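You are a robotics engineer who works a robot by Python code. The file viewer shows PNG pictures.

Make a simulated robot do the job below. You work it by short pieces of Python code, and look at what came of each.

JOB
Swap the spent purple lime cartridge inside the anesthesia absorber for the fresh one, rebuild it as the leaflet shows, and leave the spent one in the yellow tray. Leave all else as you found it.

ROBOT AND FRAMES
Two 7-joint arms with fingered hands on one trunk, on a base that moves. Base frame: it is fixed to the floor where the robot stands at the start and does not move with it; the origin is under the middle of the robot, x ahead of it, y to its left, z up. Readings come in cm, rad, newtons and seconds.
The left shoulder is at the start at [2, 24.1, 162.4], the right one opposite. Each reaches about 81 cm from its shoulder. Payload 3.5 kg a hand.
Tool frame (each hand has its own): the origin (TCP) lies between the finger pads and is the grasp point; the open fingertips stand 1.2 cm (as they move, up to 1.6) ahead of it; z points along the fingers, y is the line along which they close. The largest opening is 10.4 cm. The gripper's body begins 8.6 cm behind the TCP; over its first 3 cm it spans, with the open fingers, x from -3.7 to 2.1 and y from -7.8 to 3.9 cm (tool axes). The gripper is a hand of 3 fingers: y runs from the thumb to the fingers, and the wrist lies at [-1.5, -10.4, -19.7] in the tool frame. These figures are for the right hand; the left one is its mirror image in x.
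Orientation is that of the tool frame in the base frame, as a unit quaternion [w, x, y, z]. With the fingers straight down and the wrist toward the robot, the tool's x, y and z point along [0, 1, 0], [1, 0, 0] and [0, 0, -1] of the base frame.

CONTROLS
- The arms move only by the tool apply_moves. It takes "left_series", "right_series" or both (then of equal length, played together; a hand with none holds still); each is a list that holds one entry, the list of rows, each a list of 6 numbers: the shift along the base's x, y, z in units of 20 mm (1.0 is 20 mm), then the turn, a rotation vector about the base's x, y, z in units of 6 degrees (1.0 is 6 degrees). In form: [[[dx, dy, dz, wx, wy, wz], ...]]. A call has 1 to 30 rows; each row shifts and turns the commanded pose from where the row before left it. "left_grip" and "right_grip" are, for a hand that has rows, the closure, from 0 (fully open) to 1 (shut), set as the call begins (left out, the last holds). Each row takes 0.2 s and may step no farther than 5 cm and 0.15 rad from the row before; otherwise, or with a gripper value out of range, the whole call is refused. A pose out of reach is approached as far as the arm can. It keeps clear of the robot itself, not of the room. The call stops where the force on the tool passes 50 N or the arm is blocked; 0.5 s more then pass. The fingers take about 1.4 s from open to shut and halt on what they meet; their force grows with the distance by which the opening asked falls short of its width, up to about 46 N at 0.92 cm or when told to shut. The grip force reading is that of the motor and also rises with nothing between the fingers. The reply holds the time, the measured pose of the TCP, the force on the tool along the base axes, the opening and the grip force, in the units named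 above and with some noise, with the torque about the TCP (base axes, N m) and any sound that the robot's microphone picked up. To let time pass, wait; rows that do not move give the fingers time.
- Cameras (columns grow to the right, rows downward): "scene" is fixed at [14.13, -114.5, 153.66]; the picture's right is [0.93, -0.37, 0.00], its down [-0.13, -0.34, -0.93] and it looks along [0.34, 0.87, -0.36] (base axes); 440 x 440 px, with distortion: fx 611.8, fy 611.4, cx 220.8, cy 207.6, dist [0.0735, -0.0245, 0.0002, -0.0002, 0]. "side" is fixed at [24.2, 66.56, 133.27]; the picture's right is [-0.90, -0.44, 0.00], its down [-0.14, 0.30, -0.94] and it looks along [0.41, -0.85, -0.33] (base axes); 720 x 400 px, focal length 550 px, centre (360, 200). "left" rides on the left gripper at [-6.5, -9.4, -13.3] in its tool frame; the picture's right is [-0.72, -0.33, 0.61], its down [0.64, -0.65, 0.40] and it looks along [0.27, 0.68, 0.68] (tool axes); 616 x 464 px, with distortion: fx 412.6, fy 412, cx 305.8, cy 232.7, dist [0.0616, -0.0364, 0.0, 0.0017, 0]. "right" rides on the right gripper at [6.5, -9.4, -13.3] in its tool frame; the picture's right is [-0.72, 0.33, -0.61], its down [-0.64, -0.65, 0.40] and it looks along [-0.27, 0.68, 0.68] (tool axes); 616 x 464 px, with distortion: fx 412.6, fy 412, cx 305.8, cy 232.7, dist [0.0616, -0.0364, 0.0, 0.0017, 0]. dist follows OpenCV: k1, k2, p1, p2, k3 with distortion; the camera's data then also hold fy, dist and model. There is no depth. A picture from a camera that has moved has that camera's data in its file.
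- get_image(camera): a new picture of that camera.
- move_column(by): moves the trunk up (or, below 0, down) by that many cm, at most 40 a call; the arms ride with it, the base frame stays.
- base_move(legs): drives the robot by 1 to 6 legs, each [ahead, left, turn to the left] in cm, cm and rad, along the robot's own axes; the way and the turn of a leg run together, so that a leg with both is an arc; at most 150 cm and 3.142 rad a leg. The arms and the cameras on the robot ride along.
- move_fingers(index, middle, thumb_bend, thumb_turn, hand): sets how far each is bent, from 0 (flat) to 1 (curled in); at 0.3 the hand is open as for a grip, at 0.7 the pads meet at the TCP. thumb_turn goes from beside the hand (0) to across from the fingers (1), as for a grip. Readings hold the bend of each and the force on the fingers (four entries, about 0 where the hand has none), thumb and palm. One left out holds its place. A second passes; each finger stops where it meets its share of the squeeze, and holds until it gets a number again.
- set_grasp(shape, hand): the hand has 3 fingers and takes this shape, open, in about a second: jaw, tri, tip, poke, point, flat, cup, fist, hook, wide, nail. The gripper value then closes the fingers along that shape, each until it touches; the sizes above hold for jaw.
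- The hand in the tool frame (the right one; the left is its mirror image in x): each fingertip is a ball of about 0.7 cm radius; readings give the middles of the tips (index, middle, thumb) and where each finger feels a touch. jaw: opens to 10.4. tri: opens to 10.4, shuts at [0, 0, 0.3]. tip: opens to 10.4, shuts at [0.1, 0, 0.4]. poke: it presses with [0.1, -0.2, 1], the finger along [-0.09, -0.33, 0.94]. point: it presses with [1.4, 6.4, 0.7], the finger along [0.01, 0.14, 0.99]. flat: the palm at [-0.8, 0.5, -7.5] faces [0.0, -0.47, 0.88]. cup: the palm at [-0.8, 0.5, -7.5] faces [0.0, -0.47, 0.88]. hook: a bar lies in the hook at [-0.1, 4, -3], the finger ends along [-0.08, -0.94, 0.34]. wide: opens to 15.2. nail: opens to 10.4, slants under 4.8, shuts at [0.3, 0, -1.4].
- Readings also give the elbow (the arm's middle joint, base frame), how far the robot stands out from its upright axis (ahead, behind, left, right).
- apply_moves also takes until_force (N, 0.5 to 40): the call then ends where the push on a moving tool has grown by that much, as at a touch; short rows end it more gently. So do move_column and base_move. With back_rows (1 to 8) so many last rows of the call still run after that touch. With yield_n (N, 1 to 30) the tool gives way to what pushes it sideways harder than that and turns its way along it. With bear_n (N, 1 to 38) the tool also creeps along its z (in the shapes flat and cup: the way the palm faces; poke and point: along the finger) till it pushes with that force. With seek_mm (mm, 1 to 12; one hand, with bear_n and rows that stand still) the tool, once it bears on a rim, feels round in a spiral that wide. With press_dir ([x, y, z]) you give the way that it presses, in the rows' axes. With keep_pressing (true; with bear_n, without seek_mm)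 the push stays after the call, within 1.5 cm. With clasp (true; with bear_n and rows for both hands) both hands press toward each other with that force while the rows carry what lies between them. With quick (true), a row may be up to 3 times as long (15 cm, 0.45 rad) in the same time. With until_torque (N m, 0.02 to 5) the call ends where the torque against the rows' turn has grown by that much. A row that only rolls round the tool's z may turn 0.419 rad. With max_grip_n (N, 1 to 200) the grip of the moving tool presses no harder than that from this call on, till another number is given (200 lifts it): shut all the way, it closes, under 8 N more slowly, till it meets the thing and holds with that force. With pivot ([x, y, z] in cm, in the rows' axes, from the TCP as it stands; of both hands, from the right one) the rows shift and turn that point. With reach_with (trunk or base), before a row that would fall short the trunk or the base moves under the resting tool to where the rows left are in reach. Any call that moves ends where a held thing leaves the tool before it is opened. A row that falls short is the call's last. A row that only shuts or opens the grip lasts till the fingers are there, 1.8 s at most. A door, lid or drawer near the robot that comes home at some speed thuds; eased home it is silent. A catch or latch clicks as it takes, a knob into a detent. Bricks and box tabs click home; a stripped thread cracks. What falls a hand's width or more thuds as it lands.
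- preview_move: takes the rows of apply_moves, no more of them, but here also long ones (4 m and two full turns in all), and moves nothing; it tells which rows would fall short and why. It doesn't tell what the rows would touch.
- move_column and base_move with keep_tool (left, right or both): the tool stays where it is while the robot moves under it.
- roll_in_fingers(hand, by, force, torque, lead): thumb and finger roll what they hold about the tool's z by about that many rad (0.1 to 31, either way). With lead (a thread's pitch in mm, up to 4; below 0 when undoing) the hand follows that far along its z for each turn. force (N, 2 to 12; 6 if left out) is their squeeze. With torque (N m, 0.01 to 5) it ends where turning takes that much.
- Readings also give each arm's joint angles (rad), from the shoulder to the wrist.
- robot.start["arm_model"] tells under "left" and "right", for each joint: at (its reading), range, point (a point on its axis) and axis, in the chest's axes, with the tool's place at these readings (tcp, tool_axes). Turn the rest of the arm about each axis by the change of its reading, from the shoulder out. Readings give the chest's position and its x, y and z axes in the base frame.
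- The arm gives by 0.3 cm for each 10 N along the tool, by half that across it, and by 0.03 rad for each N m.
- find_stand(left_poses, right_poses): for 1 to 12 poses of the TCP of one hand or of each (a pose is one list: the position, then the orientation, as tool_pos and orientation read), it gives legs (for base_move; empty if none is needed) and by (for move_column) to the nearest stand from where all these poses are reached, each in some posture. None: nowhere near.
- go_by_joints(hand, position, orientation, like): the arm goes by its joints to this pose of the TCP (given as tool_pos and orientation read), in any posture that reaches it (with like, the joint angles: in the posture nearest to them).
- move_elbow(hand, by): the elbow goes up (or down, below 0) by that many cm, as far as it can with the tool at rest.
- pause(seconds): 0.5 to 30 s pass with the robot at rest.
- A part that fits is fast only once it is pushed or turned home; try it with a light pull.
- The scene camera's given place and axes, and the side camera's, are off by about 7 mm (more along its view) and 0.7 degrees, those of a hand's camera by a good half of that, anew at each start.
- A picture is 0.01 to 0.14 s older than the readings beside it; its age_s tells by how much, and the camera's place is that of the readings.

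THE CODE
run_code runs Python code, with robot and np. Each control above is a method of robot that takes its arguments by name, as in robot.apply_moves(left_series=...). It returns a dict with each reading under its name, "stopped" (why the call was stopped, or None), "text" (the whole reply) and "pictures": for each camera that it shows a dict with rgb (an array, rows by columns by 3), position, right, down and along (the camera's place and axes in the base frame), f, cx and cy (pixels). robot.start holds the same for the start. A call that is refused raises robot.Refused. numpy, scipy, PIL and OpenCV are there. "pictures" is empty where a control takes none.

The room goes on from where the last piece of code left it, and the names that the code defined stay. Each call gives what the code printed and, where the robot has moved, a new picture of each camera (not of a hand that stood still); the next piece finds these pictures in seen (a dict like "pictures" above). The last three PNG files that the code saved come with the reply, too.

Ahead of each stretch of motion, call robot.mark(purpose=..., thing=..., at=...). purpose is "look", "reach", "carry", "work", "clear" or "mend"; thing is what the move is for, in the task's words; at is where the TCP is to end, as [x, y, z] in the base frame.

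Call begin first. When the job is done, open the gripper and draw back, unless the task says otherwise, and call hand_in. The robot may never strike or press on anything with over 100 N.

Request:
begin()

```text
The code runs in /workdir/runs/start0.
clock: 0.0
left_tool_pos: [28.37, -1.09, 117.84]
left_orientation: [0.001, 0.707, 0.707, -0.001]
left_force: [0.4, 0.0, -0.7]
left_moment: [-0.01, 0.0, -0.01]
left_finger_gap: 10.33
left_grip_force: 0.0
left_shape: jaw
left_bend: [0.3, 0.3, 0.3, 0.97]
left_finger forces: [0.1, 0.0, 0.0, 0.1, 0.0, 0.0]
left_fingertips: [[-0.64, 5.79, 0.3], [1.04, 5.89, 0.41], [0.03, -5.92, 0.23]]
left_joint angles: [0.122, 0.14, -1.131, 1.93, -0.414, -1.571, 1.093]
left_elbow: [6.73, 25.8, 132.94]
right_tool_pos: [38.1, -34.02, 113.98]
right_orientation: [0.001, 0.707, 0.707, 0.0]
right_force: [-0.6, -0.5, 0.3]
right_moment: [0.02, -0.01, 0.03]
right_finger_gap: 10.34
right_grip_force: 0.2
right_shape: jaw
right_bend: [0.3, 0.3, 0.3, 0.97]
right_finger forces: [0.0, 0.1, 0.0, 0.1, 0.0, 0.1]
right_fingertips: [[0.63, 5.78, 0.29], [-1.05, 5.89, 0.4], [0.05, -5.93, 0.17]]
right_joint angles: [0.058, 0.99, -0.663, 1.815, 0.305, -0.752, 0.885]
right_elbow: [5.63, -48.33, 144.51]
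trunk travel left (down, up): [-71.8, 3.6]
robot x, y, heading: [0.02, 0.26, 0.005]
stands out: [45.8, 24.0, 32.4, 55.9]
chest position: [0.01, 0.07, 162.44]
chest axes: [[1.0, 0.0, -0.0003], [0.0, 1.0, 0.0], [0.0003, 0.0, 1.0]]
at 0 s; pictures: scene, right, left, side
```

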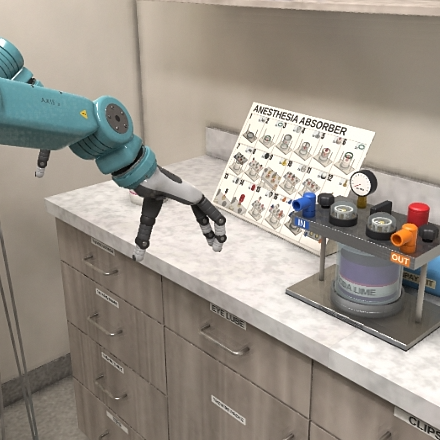

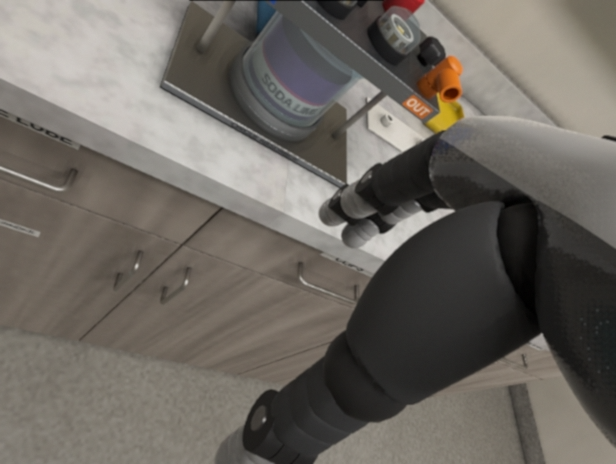

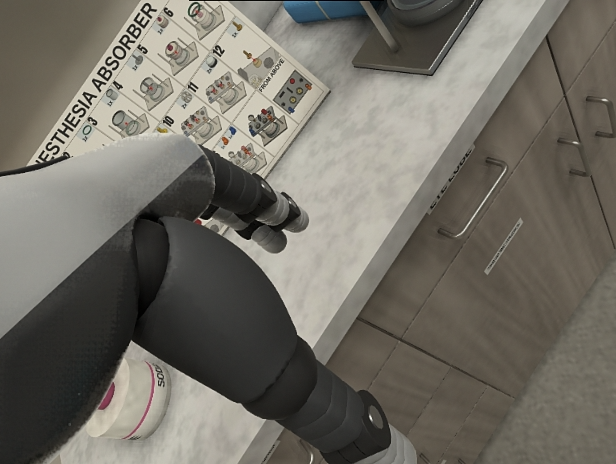

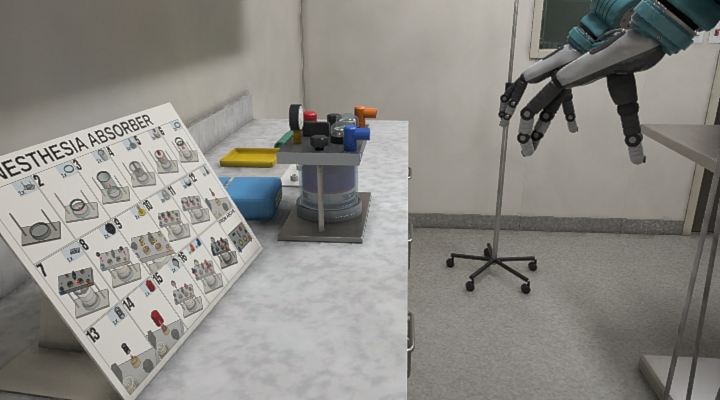

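```python
from PIL import Image
import numpy as np, cv2
print(robot.start.keys())
P=robot.start['pictures']
for k,v in P.items():
    print(k,{a:(b if a!='rgb' else b.shape) for a,b in v.items()})
def crop(p,box,s,name):
    im=Image.fromarray(p['rgb'] if isinstance(p,dict) else p).crop(box)
    im=im.resize((int(im.width*s),int(im.height*s)),Image.LANCZOS); im.save(name); return im
crop(P['side'],(0,90,280,400),4,'a.png')
crop(P['scene'],(200,90,440,360),4.5,'b.png')
crop(P['left'],(20,0,340,260),4,'c.png')
print(robot.start['arm_model'])
```

```text
dict_keys(['stopped', 'text', 'clock', 'left_tool_pos', 'left_orientation', 'left_force', 'left_moment', 'left_finger_gap', 'left_grip_force', 'left_shape', 'left_bend', 'left_finger forces', 'left_fingertips', 'left_joint angles', 'left_elbow', 'right_tool_pos', 'right_orientation', 'right_force', 'right_moment', 'right_finger_gap', 'right_grip_force', 'right_shape', 'right_bend', 'right_finger forces', 'right_fingertips', 'right_joint angles', 'right_elbow', 'trunk travel left (down, up)', 'robot x, y, heading', 'stands out', 'chest position', 'chest axes', 'pictures', 'arm_model'])
scene {'position': array([  14.13, -114.5 ,  153.66]), 'right': array([ 0.9291, -0.3699,  0.    ]), 'down': array([-0.1335, -0.3353, -0.9326]), 'along': array([ 0.345 ,  0.8665, -0.3609]), 'f': 611.8, 'cx': 220.8, 'cy': 207.6, 'fy': 611.4, 'dist': array([ 0.0735, -0.0245,  0.0002, -0.0002,  0.    ]), 'model': 'radial', 'age_s': 0.043, 'rgb': (440, 440, 3)}
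right {'position': array([ 28.78, -27.57, 127.3 ]), 'right': array([ 0.3265, -0.72  ,  0.6124]), 'down': array([-0.6511, -0.641 , -0.4065]), 'along': array([ 0.6853, -0.266 , -0.678 ]), 'f': 412.6, 'cx': 305.8, 'cy': 232.7, 'fy': 412.0, 'dist': array([ 0.0616, -0.0364,  0.    ,  0.0017,  0.    ]), 'model': 'radial', 'age_s': 0.041, 'rgb': (464, 616, 3)}
left {'position': array([ 19.08,  -7.7 , 131.09]), 'right': array([-0.327 , -0.7195, -0.6128]), 'down': array([-0.6522,  0.6411, -0.4046]), 'along': array([ 0.6839,  0.2673, -0.6788]), 'f': 412.6, 'cx': 305.8, 'cy': 232.7, 'fy': 412.0, 'dist': array([ 0.0616, -0.0364,  0.    ,  0.0017,  0.    ]), 'model': 'radial', 'age_s': 0.043, 'rgb': (464, 616, 3)}
side {'position': array([ 24.2 ,  66.56, 133.27]), 'right': array([-0.8988, -0.4383,  0.    ]), 'down': array([-0.1448,  0.2969, -0.9439]), 'along': array([ 0.4137, -0.8484, -0.3303]), 'f': 549.5, 'cx': 360.0, 'cy': 200.0, 'age_s': 0.02, 'rgb': (400, 720, 3)}
{'left': {'at': [0.12182, 0.13998, -1.1308, 1.93016, -0.41294, -1.57027, 1.0924], 'range': [[-1.15192, 2.96706], [-0.40143, 2.56563], [-2.56563, 2.56563], [0.03491, 2.51327], [-2.86234, 2.86234], [-2.00713, 2.00713], [-3.00197, 3.00197]], 'point': [[2.0, 17.35, 0.0], [2.0, 24.05, 0.0], [3.09, 25.31, -8.89], [6.89, 25.68, -29.85], [10.93, 17.25, -30.1], [17.9, 0.44, -24.86], [21.21, 0.44, -29.25]], 'axis': [[0.0, -1.0, 0.0], [0.9926, 0.0, 0.1216], [-0.1204, -0.1395, 0.9829], [-0.8908, -0.4218, -0.169], [-0.3678, 0.8877, -0.2769], [-0.7088, -0.4604, -0.5344], [-0.6021, 0.0001, 0.7984]], 'slides': [False, False, False, False, False, False, False], 'tcp': [28.35, -1.07, -44.58], 'tool_axes': [[0.0001, 1.0, -0.0001], [1.0, -0.0001, 0.0003], [0.0003, -0.0001, -1.0]]}, 'right': {'at': [0.05707, 0.98908, -0.66323, 1.81444, 0.30526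, -0.75276, 0.88575], 'range': [[-1.15192, 2.96706], [-0.40143, 2.56563], [-2.56563, 2.56563], [0.03491, 2.51327], [-2.86234, 2.86234], [-2.00713, 2.00713], [-3.00197, 3.00197]], 'point': [[2.0, -17.35, 0.0], [2.0, -24.05, 0.0], [2.28, -31.61, -4.96], [5.29, -48.28, -17.89], [12.93, -45.65, -22.62], [27.78, -35.62, -28.72], [31.09, -35.62, -33.11]], 'axis': [[0.0, -1.0, 0.0], [-0.9984, 0.0, -0.057], [0.0313, -0.8355, -0.5486], [0.5771, -0.4331, 0.6924], [0.7844, 0.5299, -0.3224], [0.6187, -0.6322, 0.4664], [0.6021, 0.0002, -0.7984]], 'slides': [False, False, False, False, False, False, False], 'tcp': [38.23, -34.11, -48.44], 'tool_axes': [[-0.0007, 1.0, -0.0002], [1.0, 0.0007, 0.0004], [0.0004, -0.0002, -1.0]]}}
at 0 s; pictures: a.png, b.png, c.png
```

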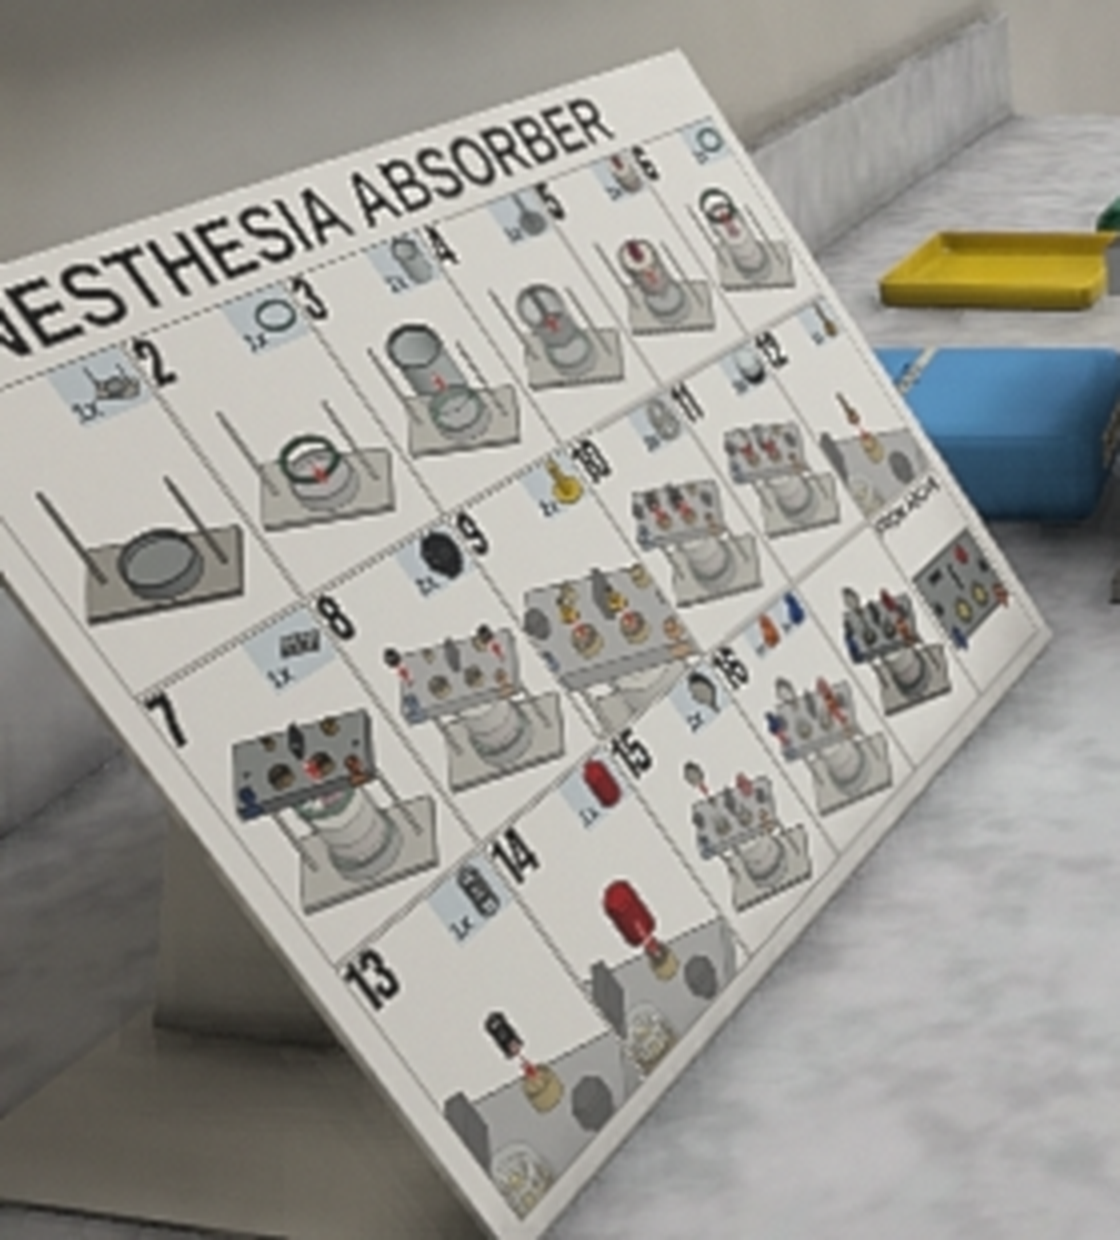

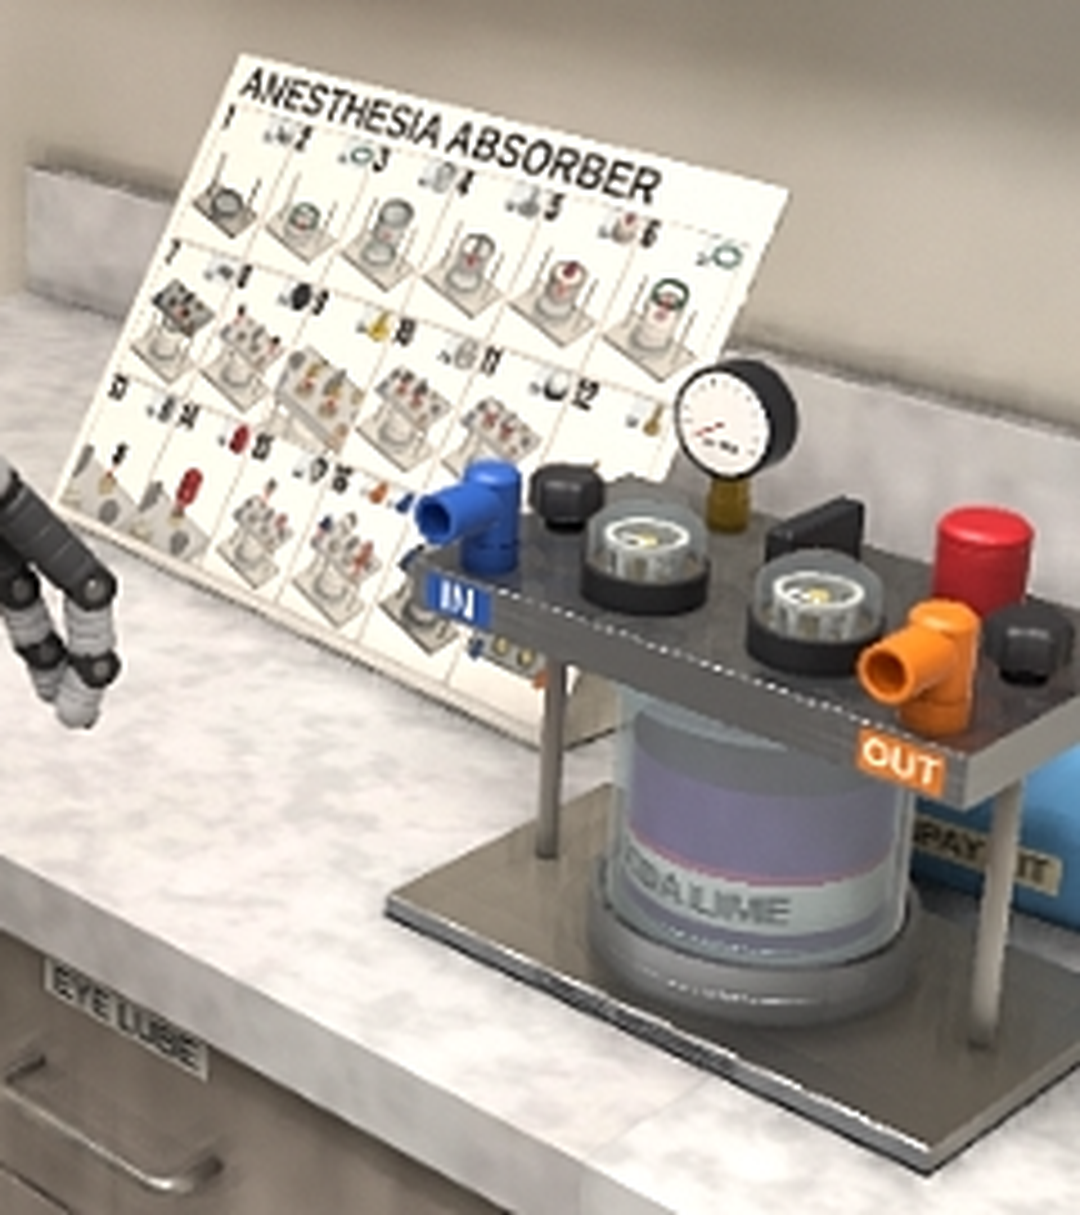

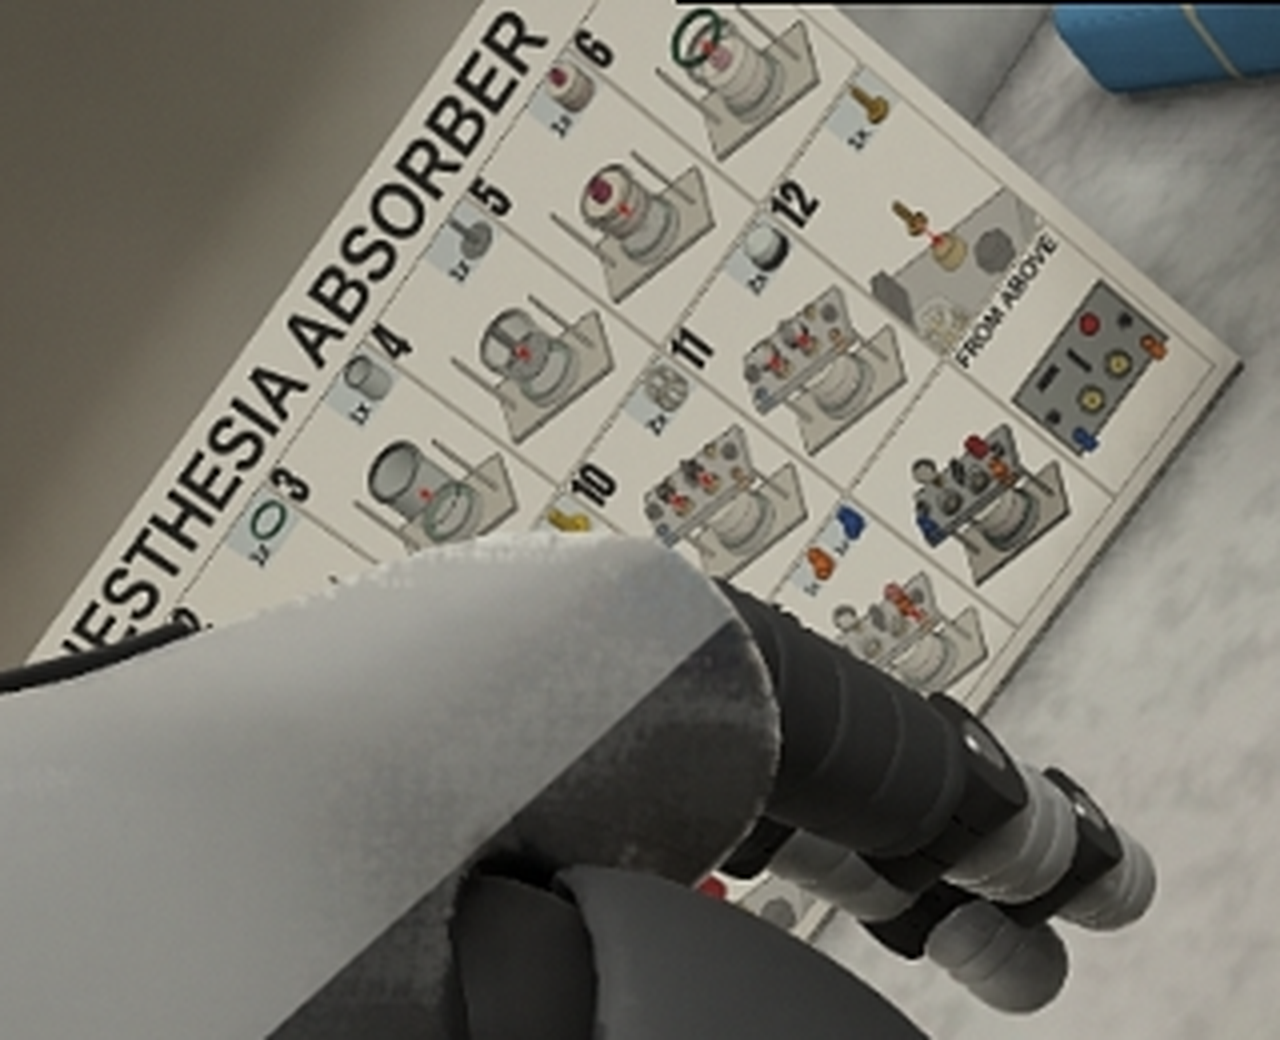

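```python
r=robot.get_image(camera='scene'); print(r.keys())
def grab(cam,n=6):
    ims=[]
    for i in range(n):
        r=robot.get_image(camera=cam)
        p=r['pictures'][cam] if 'pictures' in r else r
        ims.append(p['rgb'].astype(float))
    q=dict(p); q['rgb']=np.clip(np.mean(ims,0)+.5,0,255).astype(np.uint8); return q
S0={c:grab(c,8) for c in ['scene','side','left','right']}
crop(S0['side'],(200,85,400,255),6,'a.png')
crop(S0['right'],(150,0,490,200),4,'b.png')
crop(S0['left'],(40,310,220,464),6,'c.png')
```

```text
dict_keys(['stopped', 'text', 'taken', 'pictures'])
at 0 s; pictures: a.png, b.png, c.png
```

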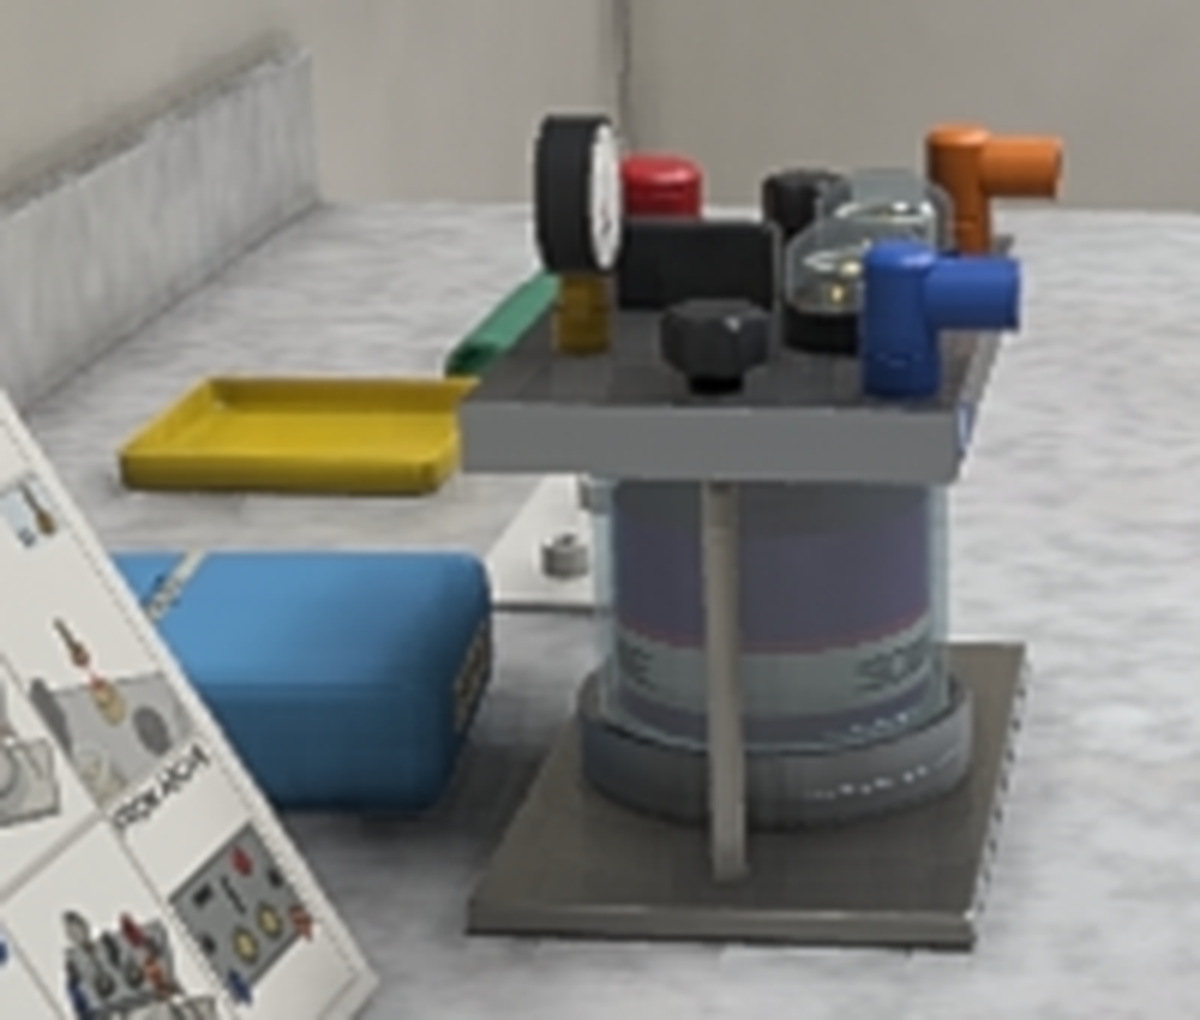

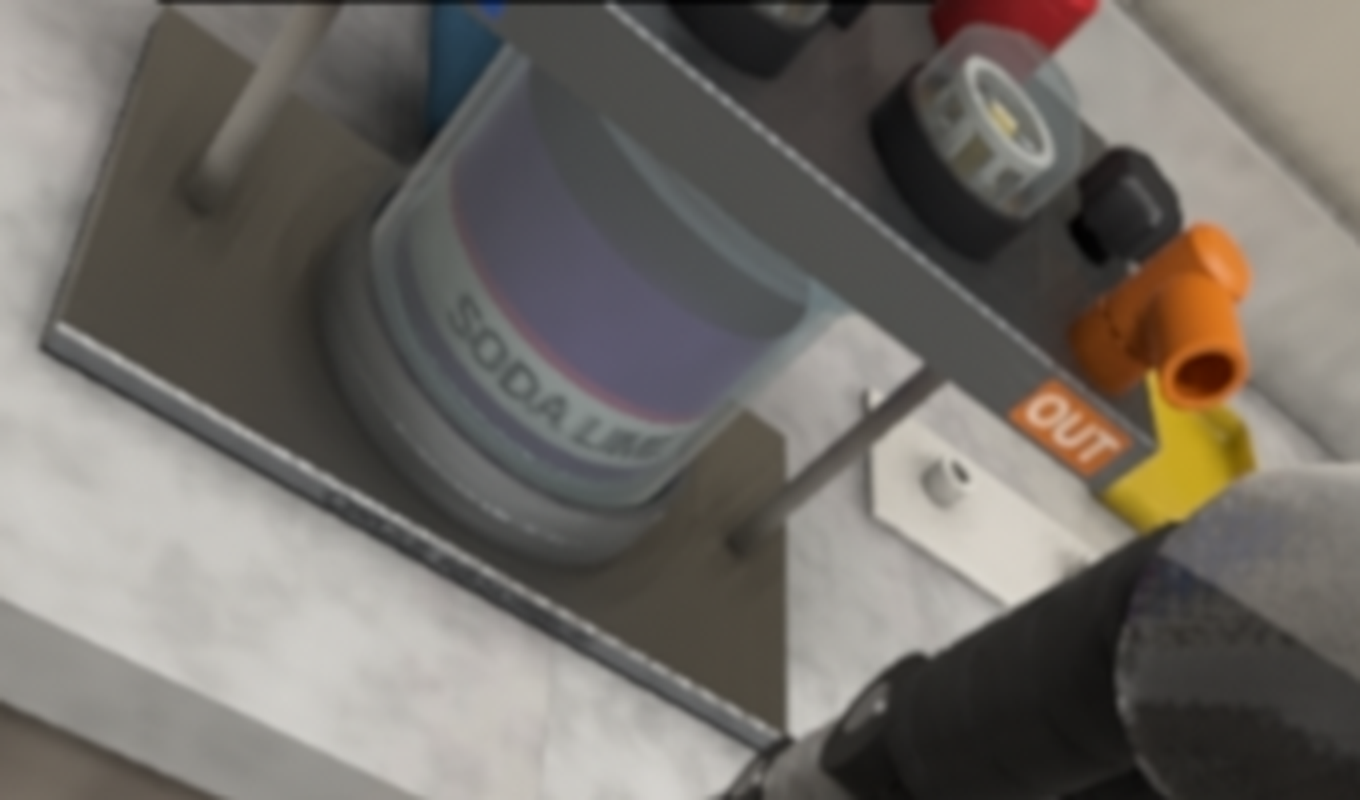

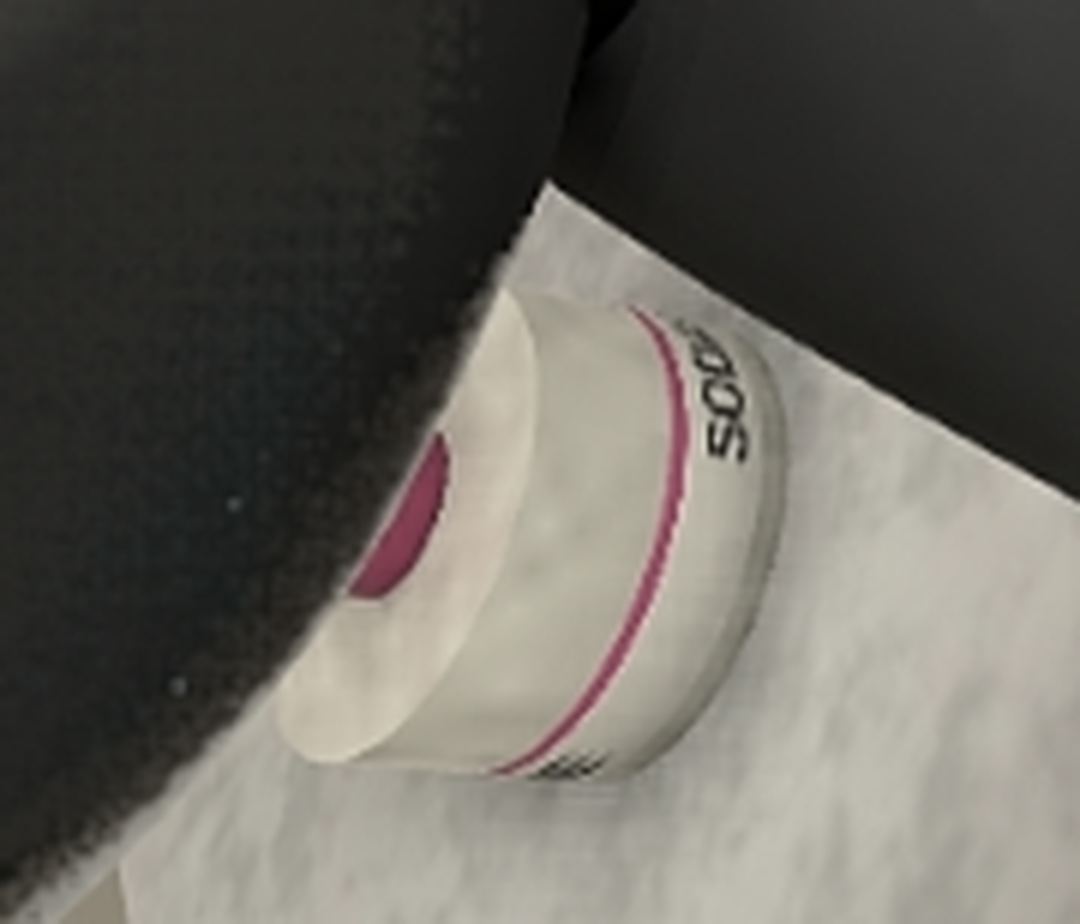

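```python
def KD(p):
    K=np.array([[p['f'],0,p['cx']],[0,p.get('fy',p['f']),p['cy']],[0,0,1.]])
    return K,np.array(p.get('dist',np.zeros(5)),float)
def Rm(p): return np.array([p['right'],p['down'],p['along']],float)
def ray(p,uv):
    K,D=KD(p)
    n=cv2.undistortPoints(np.array([[uv]],float),K,D)[0,0]
    d=Rm(p).T@np.array([n[0],n[1],1.]); return np.array(p['position'],float),d/np.linalg.norm(d)
def proj(p,X):
    X=np.atleast_2d(np.array(X,float)); K,D=KD(p)
    c=(X-np.array(p['position']))@Rm(p).T
    return cv2.projectPoints(c,np.zeros(3),np.zeros(3),K,D)[0][:,0]
def tri(obs):
    A=np.zeros((3,3));b=np.zeros(3)
    for p,uv in obs:
        o,d=ray(p,uv);M=np.eye(3)-np.outer(d,d);A+=M;b+=M@o
    X=np.linalg.solve(A,b)
    return X,[np.round(proj(p,X)[0]-uv,1) for p,uv in obs]
def onz(p,uv,z):
    o,d=ray(p,uv);return o+d*(z-o[2])/d[2]
np.set_printoptions(precision=2,suppress=True,linewidth=150)
sc,sd,L0,R0=S0['scene'],S0['side'],S0['left'],S0['right']
def fs(x,y): return (200+x/6-.5,85+y/6-.5)
def fc(x,y): return (200+x/4.5-.5,90+y/4.5-.5)
def fr(x,y): return (150+x/4-.5,y/4-.5)
print('base FL bottom',tri([(sc,fc(386,915)),(sd,fs(972,948)),(R0,fr(42,345)),(L0,(433,75))]))
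print('base FR top',tri([(sc,fc(930,1157)),(sd,fs(1026,647)),(R0,fr(785,738))]))
print('base BL bottom',tri([(sd,fs(468,935)),(L0,(352,66))]))
print('rodL foot',tri([(sc,fc(547,853)),(sd,fs(730,875)),(R0,fr(200,195))]))
print('rodR foot',tri([(sc,fc(983,1042)),(R0,fr(740,542))]))
print('nutL top',tri([(sc,fc(568,474)),(sd,fs(716,308))]))
print('nutR top',tri([(sc,fc(1030,615)),(sd,fs(806,176)),(R0,fr(1145,185))]))
print('red top',tri([(sc,fc(985,522)),(sd,fs(660,163))]))
print('orange top',tri([(sc,fc(945,612)),(sd,fs(958,131)),(R0,fr(1222,255))]))
print('blue top',tri([(sc,fc(492,470)),(sd,fs(900,250))]))
print('head FL top',tri([(sc,fc(418,562)),(sd,fs(955,408))]))
print('head FR top',tri([(sc,fc(967,762)),(sd,fs(1012,238)),(R0,fr(1155,443))]))
print('handle front top',tri([(sc,fc(772,532)),(sd,fs(778,226))]))
print('stud',tri([(sd,fs(565,540)),(R0,fr(957,470))]))
```

```text
base FL bottom (array([ 65.62, -18.09,  92.36]), [array([-4.,  4.]), array([-2.2, -2.4]), array([0.4, 4.6]), array([-6.2, -3.4])])
base FR top (array([ 75.75, -43.18,  93.37]), [array([-3.4,  2.9]), array([-2.9, -2.6]), array([0.4, 1.6])])
base BL bottom (array([ 80.01, -12.33,  91.87]), [array([-0.1, -0.2]), array([0.2, 0.2])])
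rodL foot (array([ 74.23, -17.5 ,  93.76]), [array([-3.4,  2.8]), array([-3.7, -3.7]), array([0.9, 1.9])])
rodR foot (array([ 82.89, -37.8 ,  93.85]), [array([-0.9,  1.8]), array([ 1.5, -2.1])])
nutL top (array([ 74.14, -17.92, 112.16]), [array([-2. ,  4.1]), array([-2.3, -4.4])])
nutR top (array([ 82.05, -37.81, 112.17]), [array([-3.3,  4.4]), array([-2.6, -3.3]), array([1.6, 1.1])])
red top (array([ 84.54, -32.14, 113.48]), [array([-2.1,  4.7]), array([-1.8, -4. ])])
orange top (array([ 76.72, -39.56, 113.93]), [array([-2.9,  3.9]), array([-2.4, -3.3]), array([0.6, 1.6])])
blue top (array([ 69.05, -20.23, 113.88]), [array([-2. ,  3.8]), array([-2.2, -4. ])])
head FL top (array([ 66.53, -18.73, 109.61]), [array([-2.2,  3.5]), array([-2.4, -3.8])])
head FR top (array([ 75.98, -42.53, 109.54]), [array([-2.8,  2.9]), array([-2.4, -3.1]), array([-0.3,  2.5])])
handle front top (array([ 77.56, -27.97, 112.58]), [array([-2.2,  4.4]), array([-2.1, -4.1])])
stud (array([ 96.96, -44.49,  94.39]), [array([-0.7, -1.8]), array([-2.1,  1.9])])
at 0 s; pictures: none, as the robot has not moved
```

```python
from scipy.spatial.transform import Rotation as Rot
from PIL import ImageDraw
def q2R(q): return Rot.from_quat([q[1],q[2],q[3],q[0]]).as_matrix()
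def R2q(R):
    q=Rot.from_matrix(R).as_quat(); q=np.array([q[3],q[0],q[1],q[2]]); return q if q[0]>=0 else -q
def tips(r,h): return np.array(r[h+'_tool_pos'])+np.array(r[h+'_fingertips'])@q2R(r[h+'_orientation']).T
def show(p,box,s,name,pts=None,lines=None,grid=0,gain=1.,gamma=1.):
    a=p['rgb'] if isinstance(p,dict) else p
    a=(np.clip((a/255.)**gamma*gain,0,1)*255).astype(np.uint8)
    im=Image.fromarray(a).crop(box); im=im.resize((int(im.width*s),int(im.height*s)),Image.BICUBIC)
    d=ImageDraw.Draw(im)
    T=lambda uv:((uv[0]+.5-box[0])*s,(uv[1]+.5-box[1])*s)
    if grid:
        for x in range((box[0]//grid+1)*grid,box[2],grid):
            d.line([T((x,box[1])),(T((x,0))[0],12)],fill=(255,255,0)); d.text((T((x,0))[0]+2,12),str(x),fill=(255,255,0))
        for y in range((box[1]//grid+1)*grid,box[3],grid):
            d.line([(0,T((0,y))[1]),(12,T((0,y))[1])],fill=(255,255,0)); d.text((14,T((0,y))[1]-5),str(y),fill=(255,255,0))
    if pts is not None:
        for uv in proj(p,pts):
            x,y=T(uv); d.line([x-5,y,x+5,y],fill=(255,0,0)); d.line([x,y-5,x,y+5],fill=(255,0,0))
    if lines is not None:
        for ln in lines:
            d.line([T(uv) for uv in proj(p,ln)],fill=(0,255,0))
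    if name: im.save(name)
    return im
st=robot.start
TL,TR=tips(st,'left'),tips(st,'right'); print(TL,TR)
allt=np.vstack([TL,TR])
show(sd,(485,70,665,180),7,'a.png',allt,grid=10)
show(sc,(20,150,240,275),6,'b.png',allt,grid=10)
a=show(R0,(300,170,400,270),6,None,allt,grid=10); b=show(L0,(230,170,330,270),6,None,allt,grid=10)
im=Image.new('RGB',(1200,600)); im.paste(b,(0,0)); im.paste(a,(600,0)); im.save('c.png')
print(proj(sd,allt),proj(sc,allt),proj(R0,TR),proj(L0,TL))
```

```text
[[ 34.16  -1.73 117.54]
 [ 34.26  -0.05 117.43]
 [ 22.45  -1.06 117.61]] [[ 43.88 -33.39 113.7 ]
 [ 43.99 -35.07 113.59]
 [ 32.17 -33.97 113.8 ]]
[[531.42 143.85]
 [528.03 147.65]
 [637.44 155.19]
 [504.39 122.33]
 [505.7  121.24]
 [573.39 126.99]] [[100.29 172.15]
 [ 99.11 170.19]
 [ 36.14 177.82]
 [205.58 246.9 ]
 [210.09 251.72]
 [132.43 260.22]] [[321.25 221.55]
 [343.28 241.77]
 [224.85 467.31]] [[287.74 222.42]
 [265.97 242.79]
 [381.65 470.84]]
at 0 s; pictures: a.png, b.png, c.png
```

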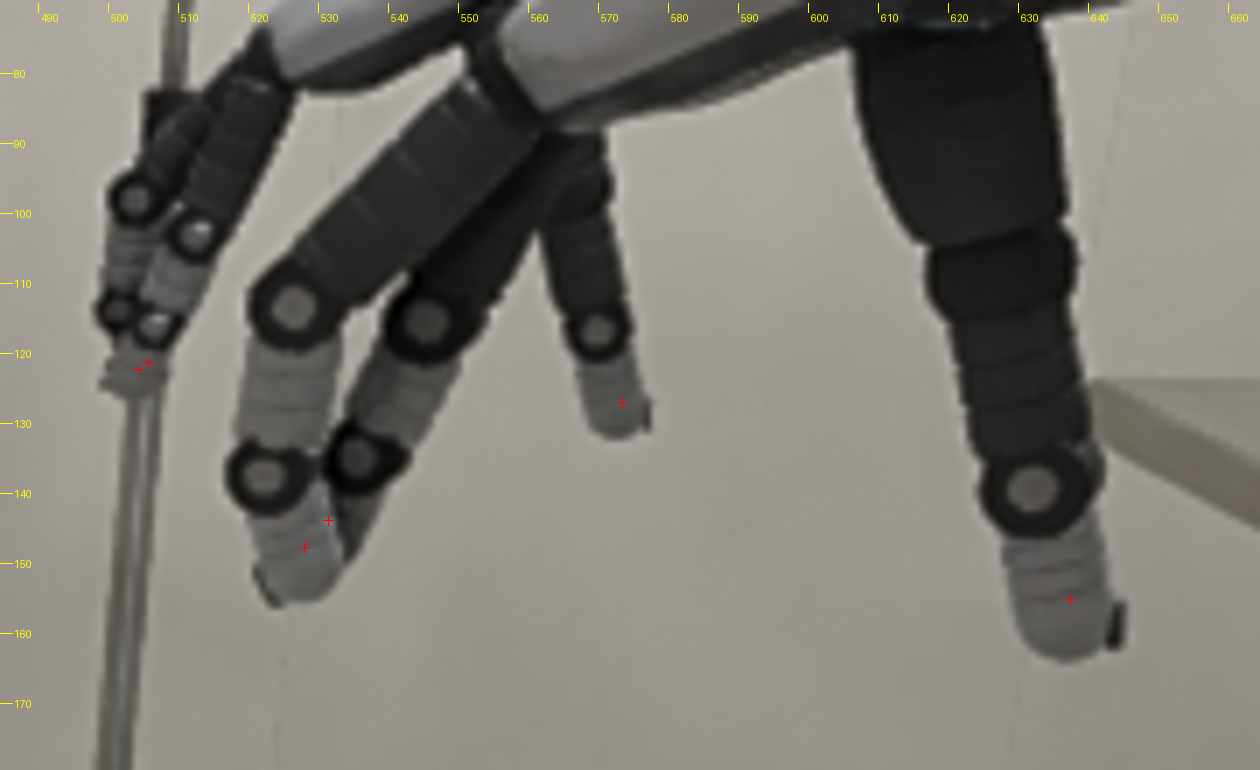

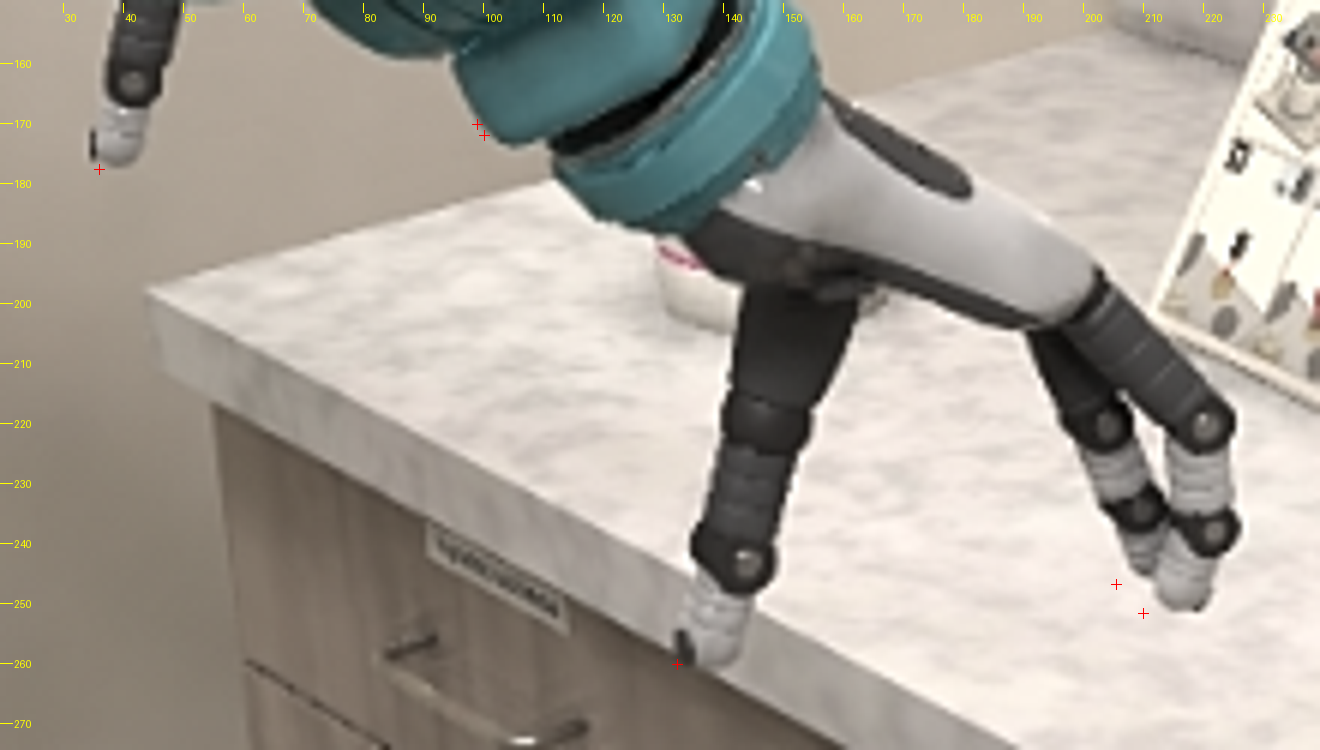

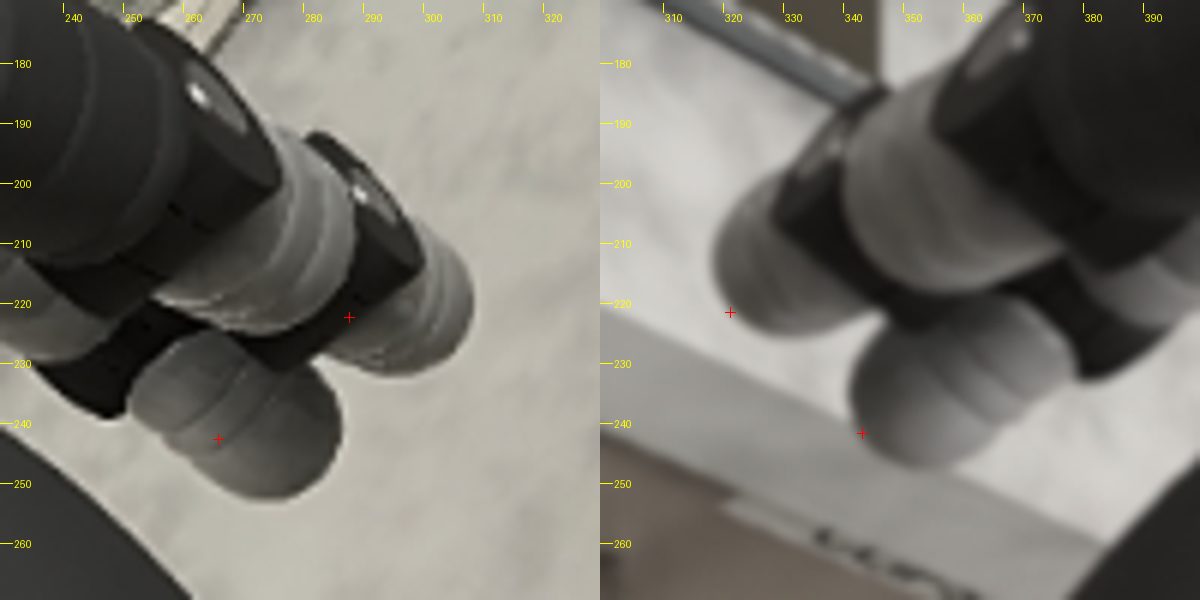

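```python
from scipy.optimize import least_squares
CAMS=['scene','side','left','right']
CORR={c:np.zeros(6) for c in CAMS}
for c in CAMS: S0[c]['cam']=c
def cor(p,c=None):
    c=CORR[p['cam']] if c is None else c
    R=Rm(p); U,_,V=np.linalg.svd(R); R=U@V
    q=dict(p); q['position']=np.array(p['position'])+R.T@c[:3]
    R2=Rot.from_rotvec(c[3:]).as_matrix()@R
    q['right'],q['down'],q['along']=R2; return q
KNOWN=[(L0,TL[0],(295.5,219.3),1.5),(L0,TL[1],(273.7,240),1.5),(R0,TR[0],(331,212.7),1.5),(R0,TR[1],(353.8,234.9),1.5),
 (sd,TL[2],(637,157.7),1),(sd,TL[1],(527.3,149.6),1),(sd,TR[2],(572.3,128.1),1),(sd,TR[0],(503.9,122.9),1.5),
 (sc,TL[2],(38.7,173.5),1),(sc,TR[2],(137.7,255.6),1),(sc,TR[1],(216.3,246.6),1),(sc,TR[0],(211.5,241),1.5)]
show(sd,(0,90,280,400),4,'a.png',grid=20)
show(L0,(130,0,500,260),3.6,'b.png',grid=20)
show(sc,(200,90,440,360),4.5,'c.png',grid=20,gamma=1.6)
```

```text
at 0 s; pictures: a.png, b.png, c.png
```

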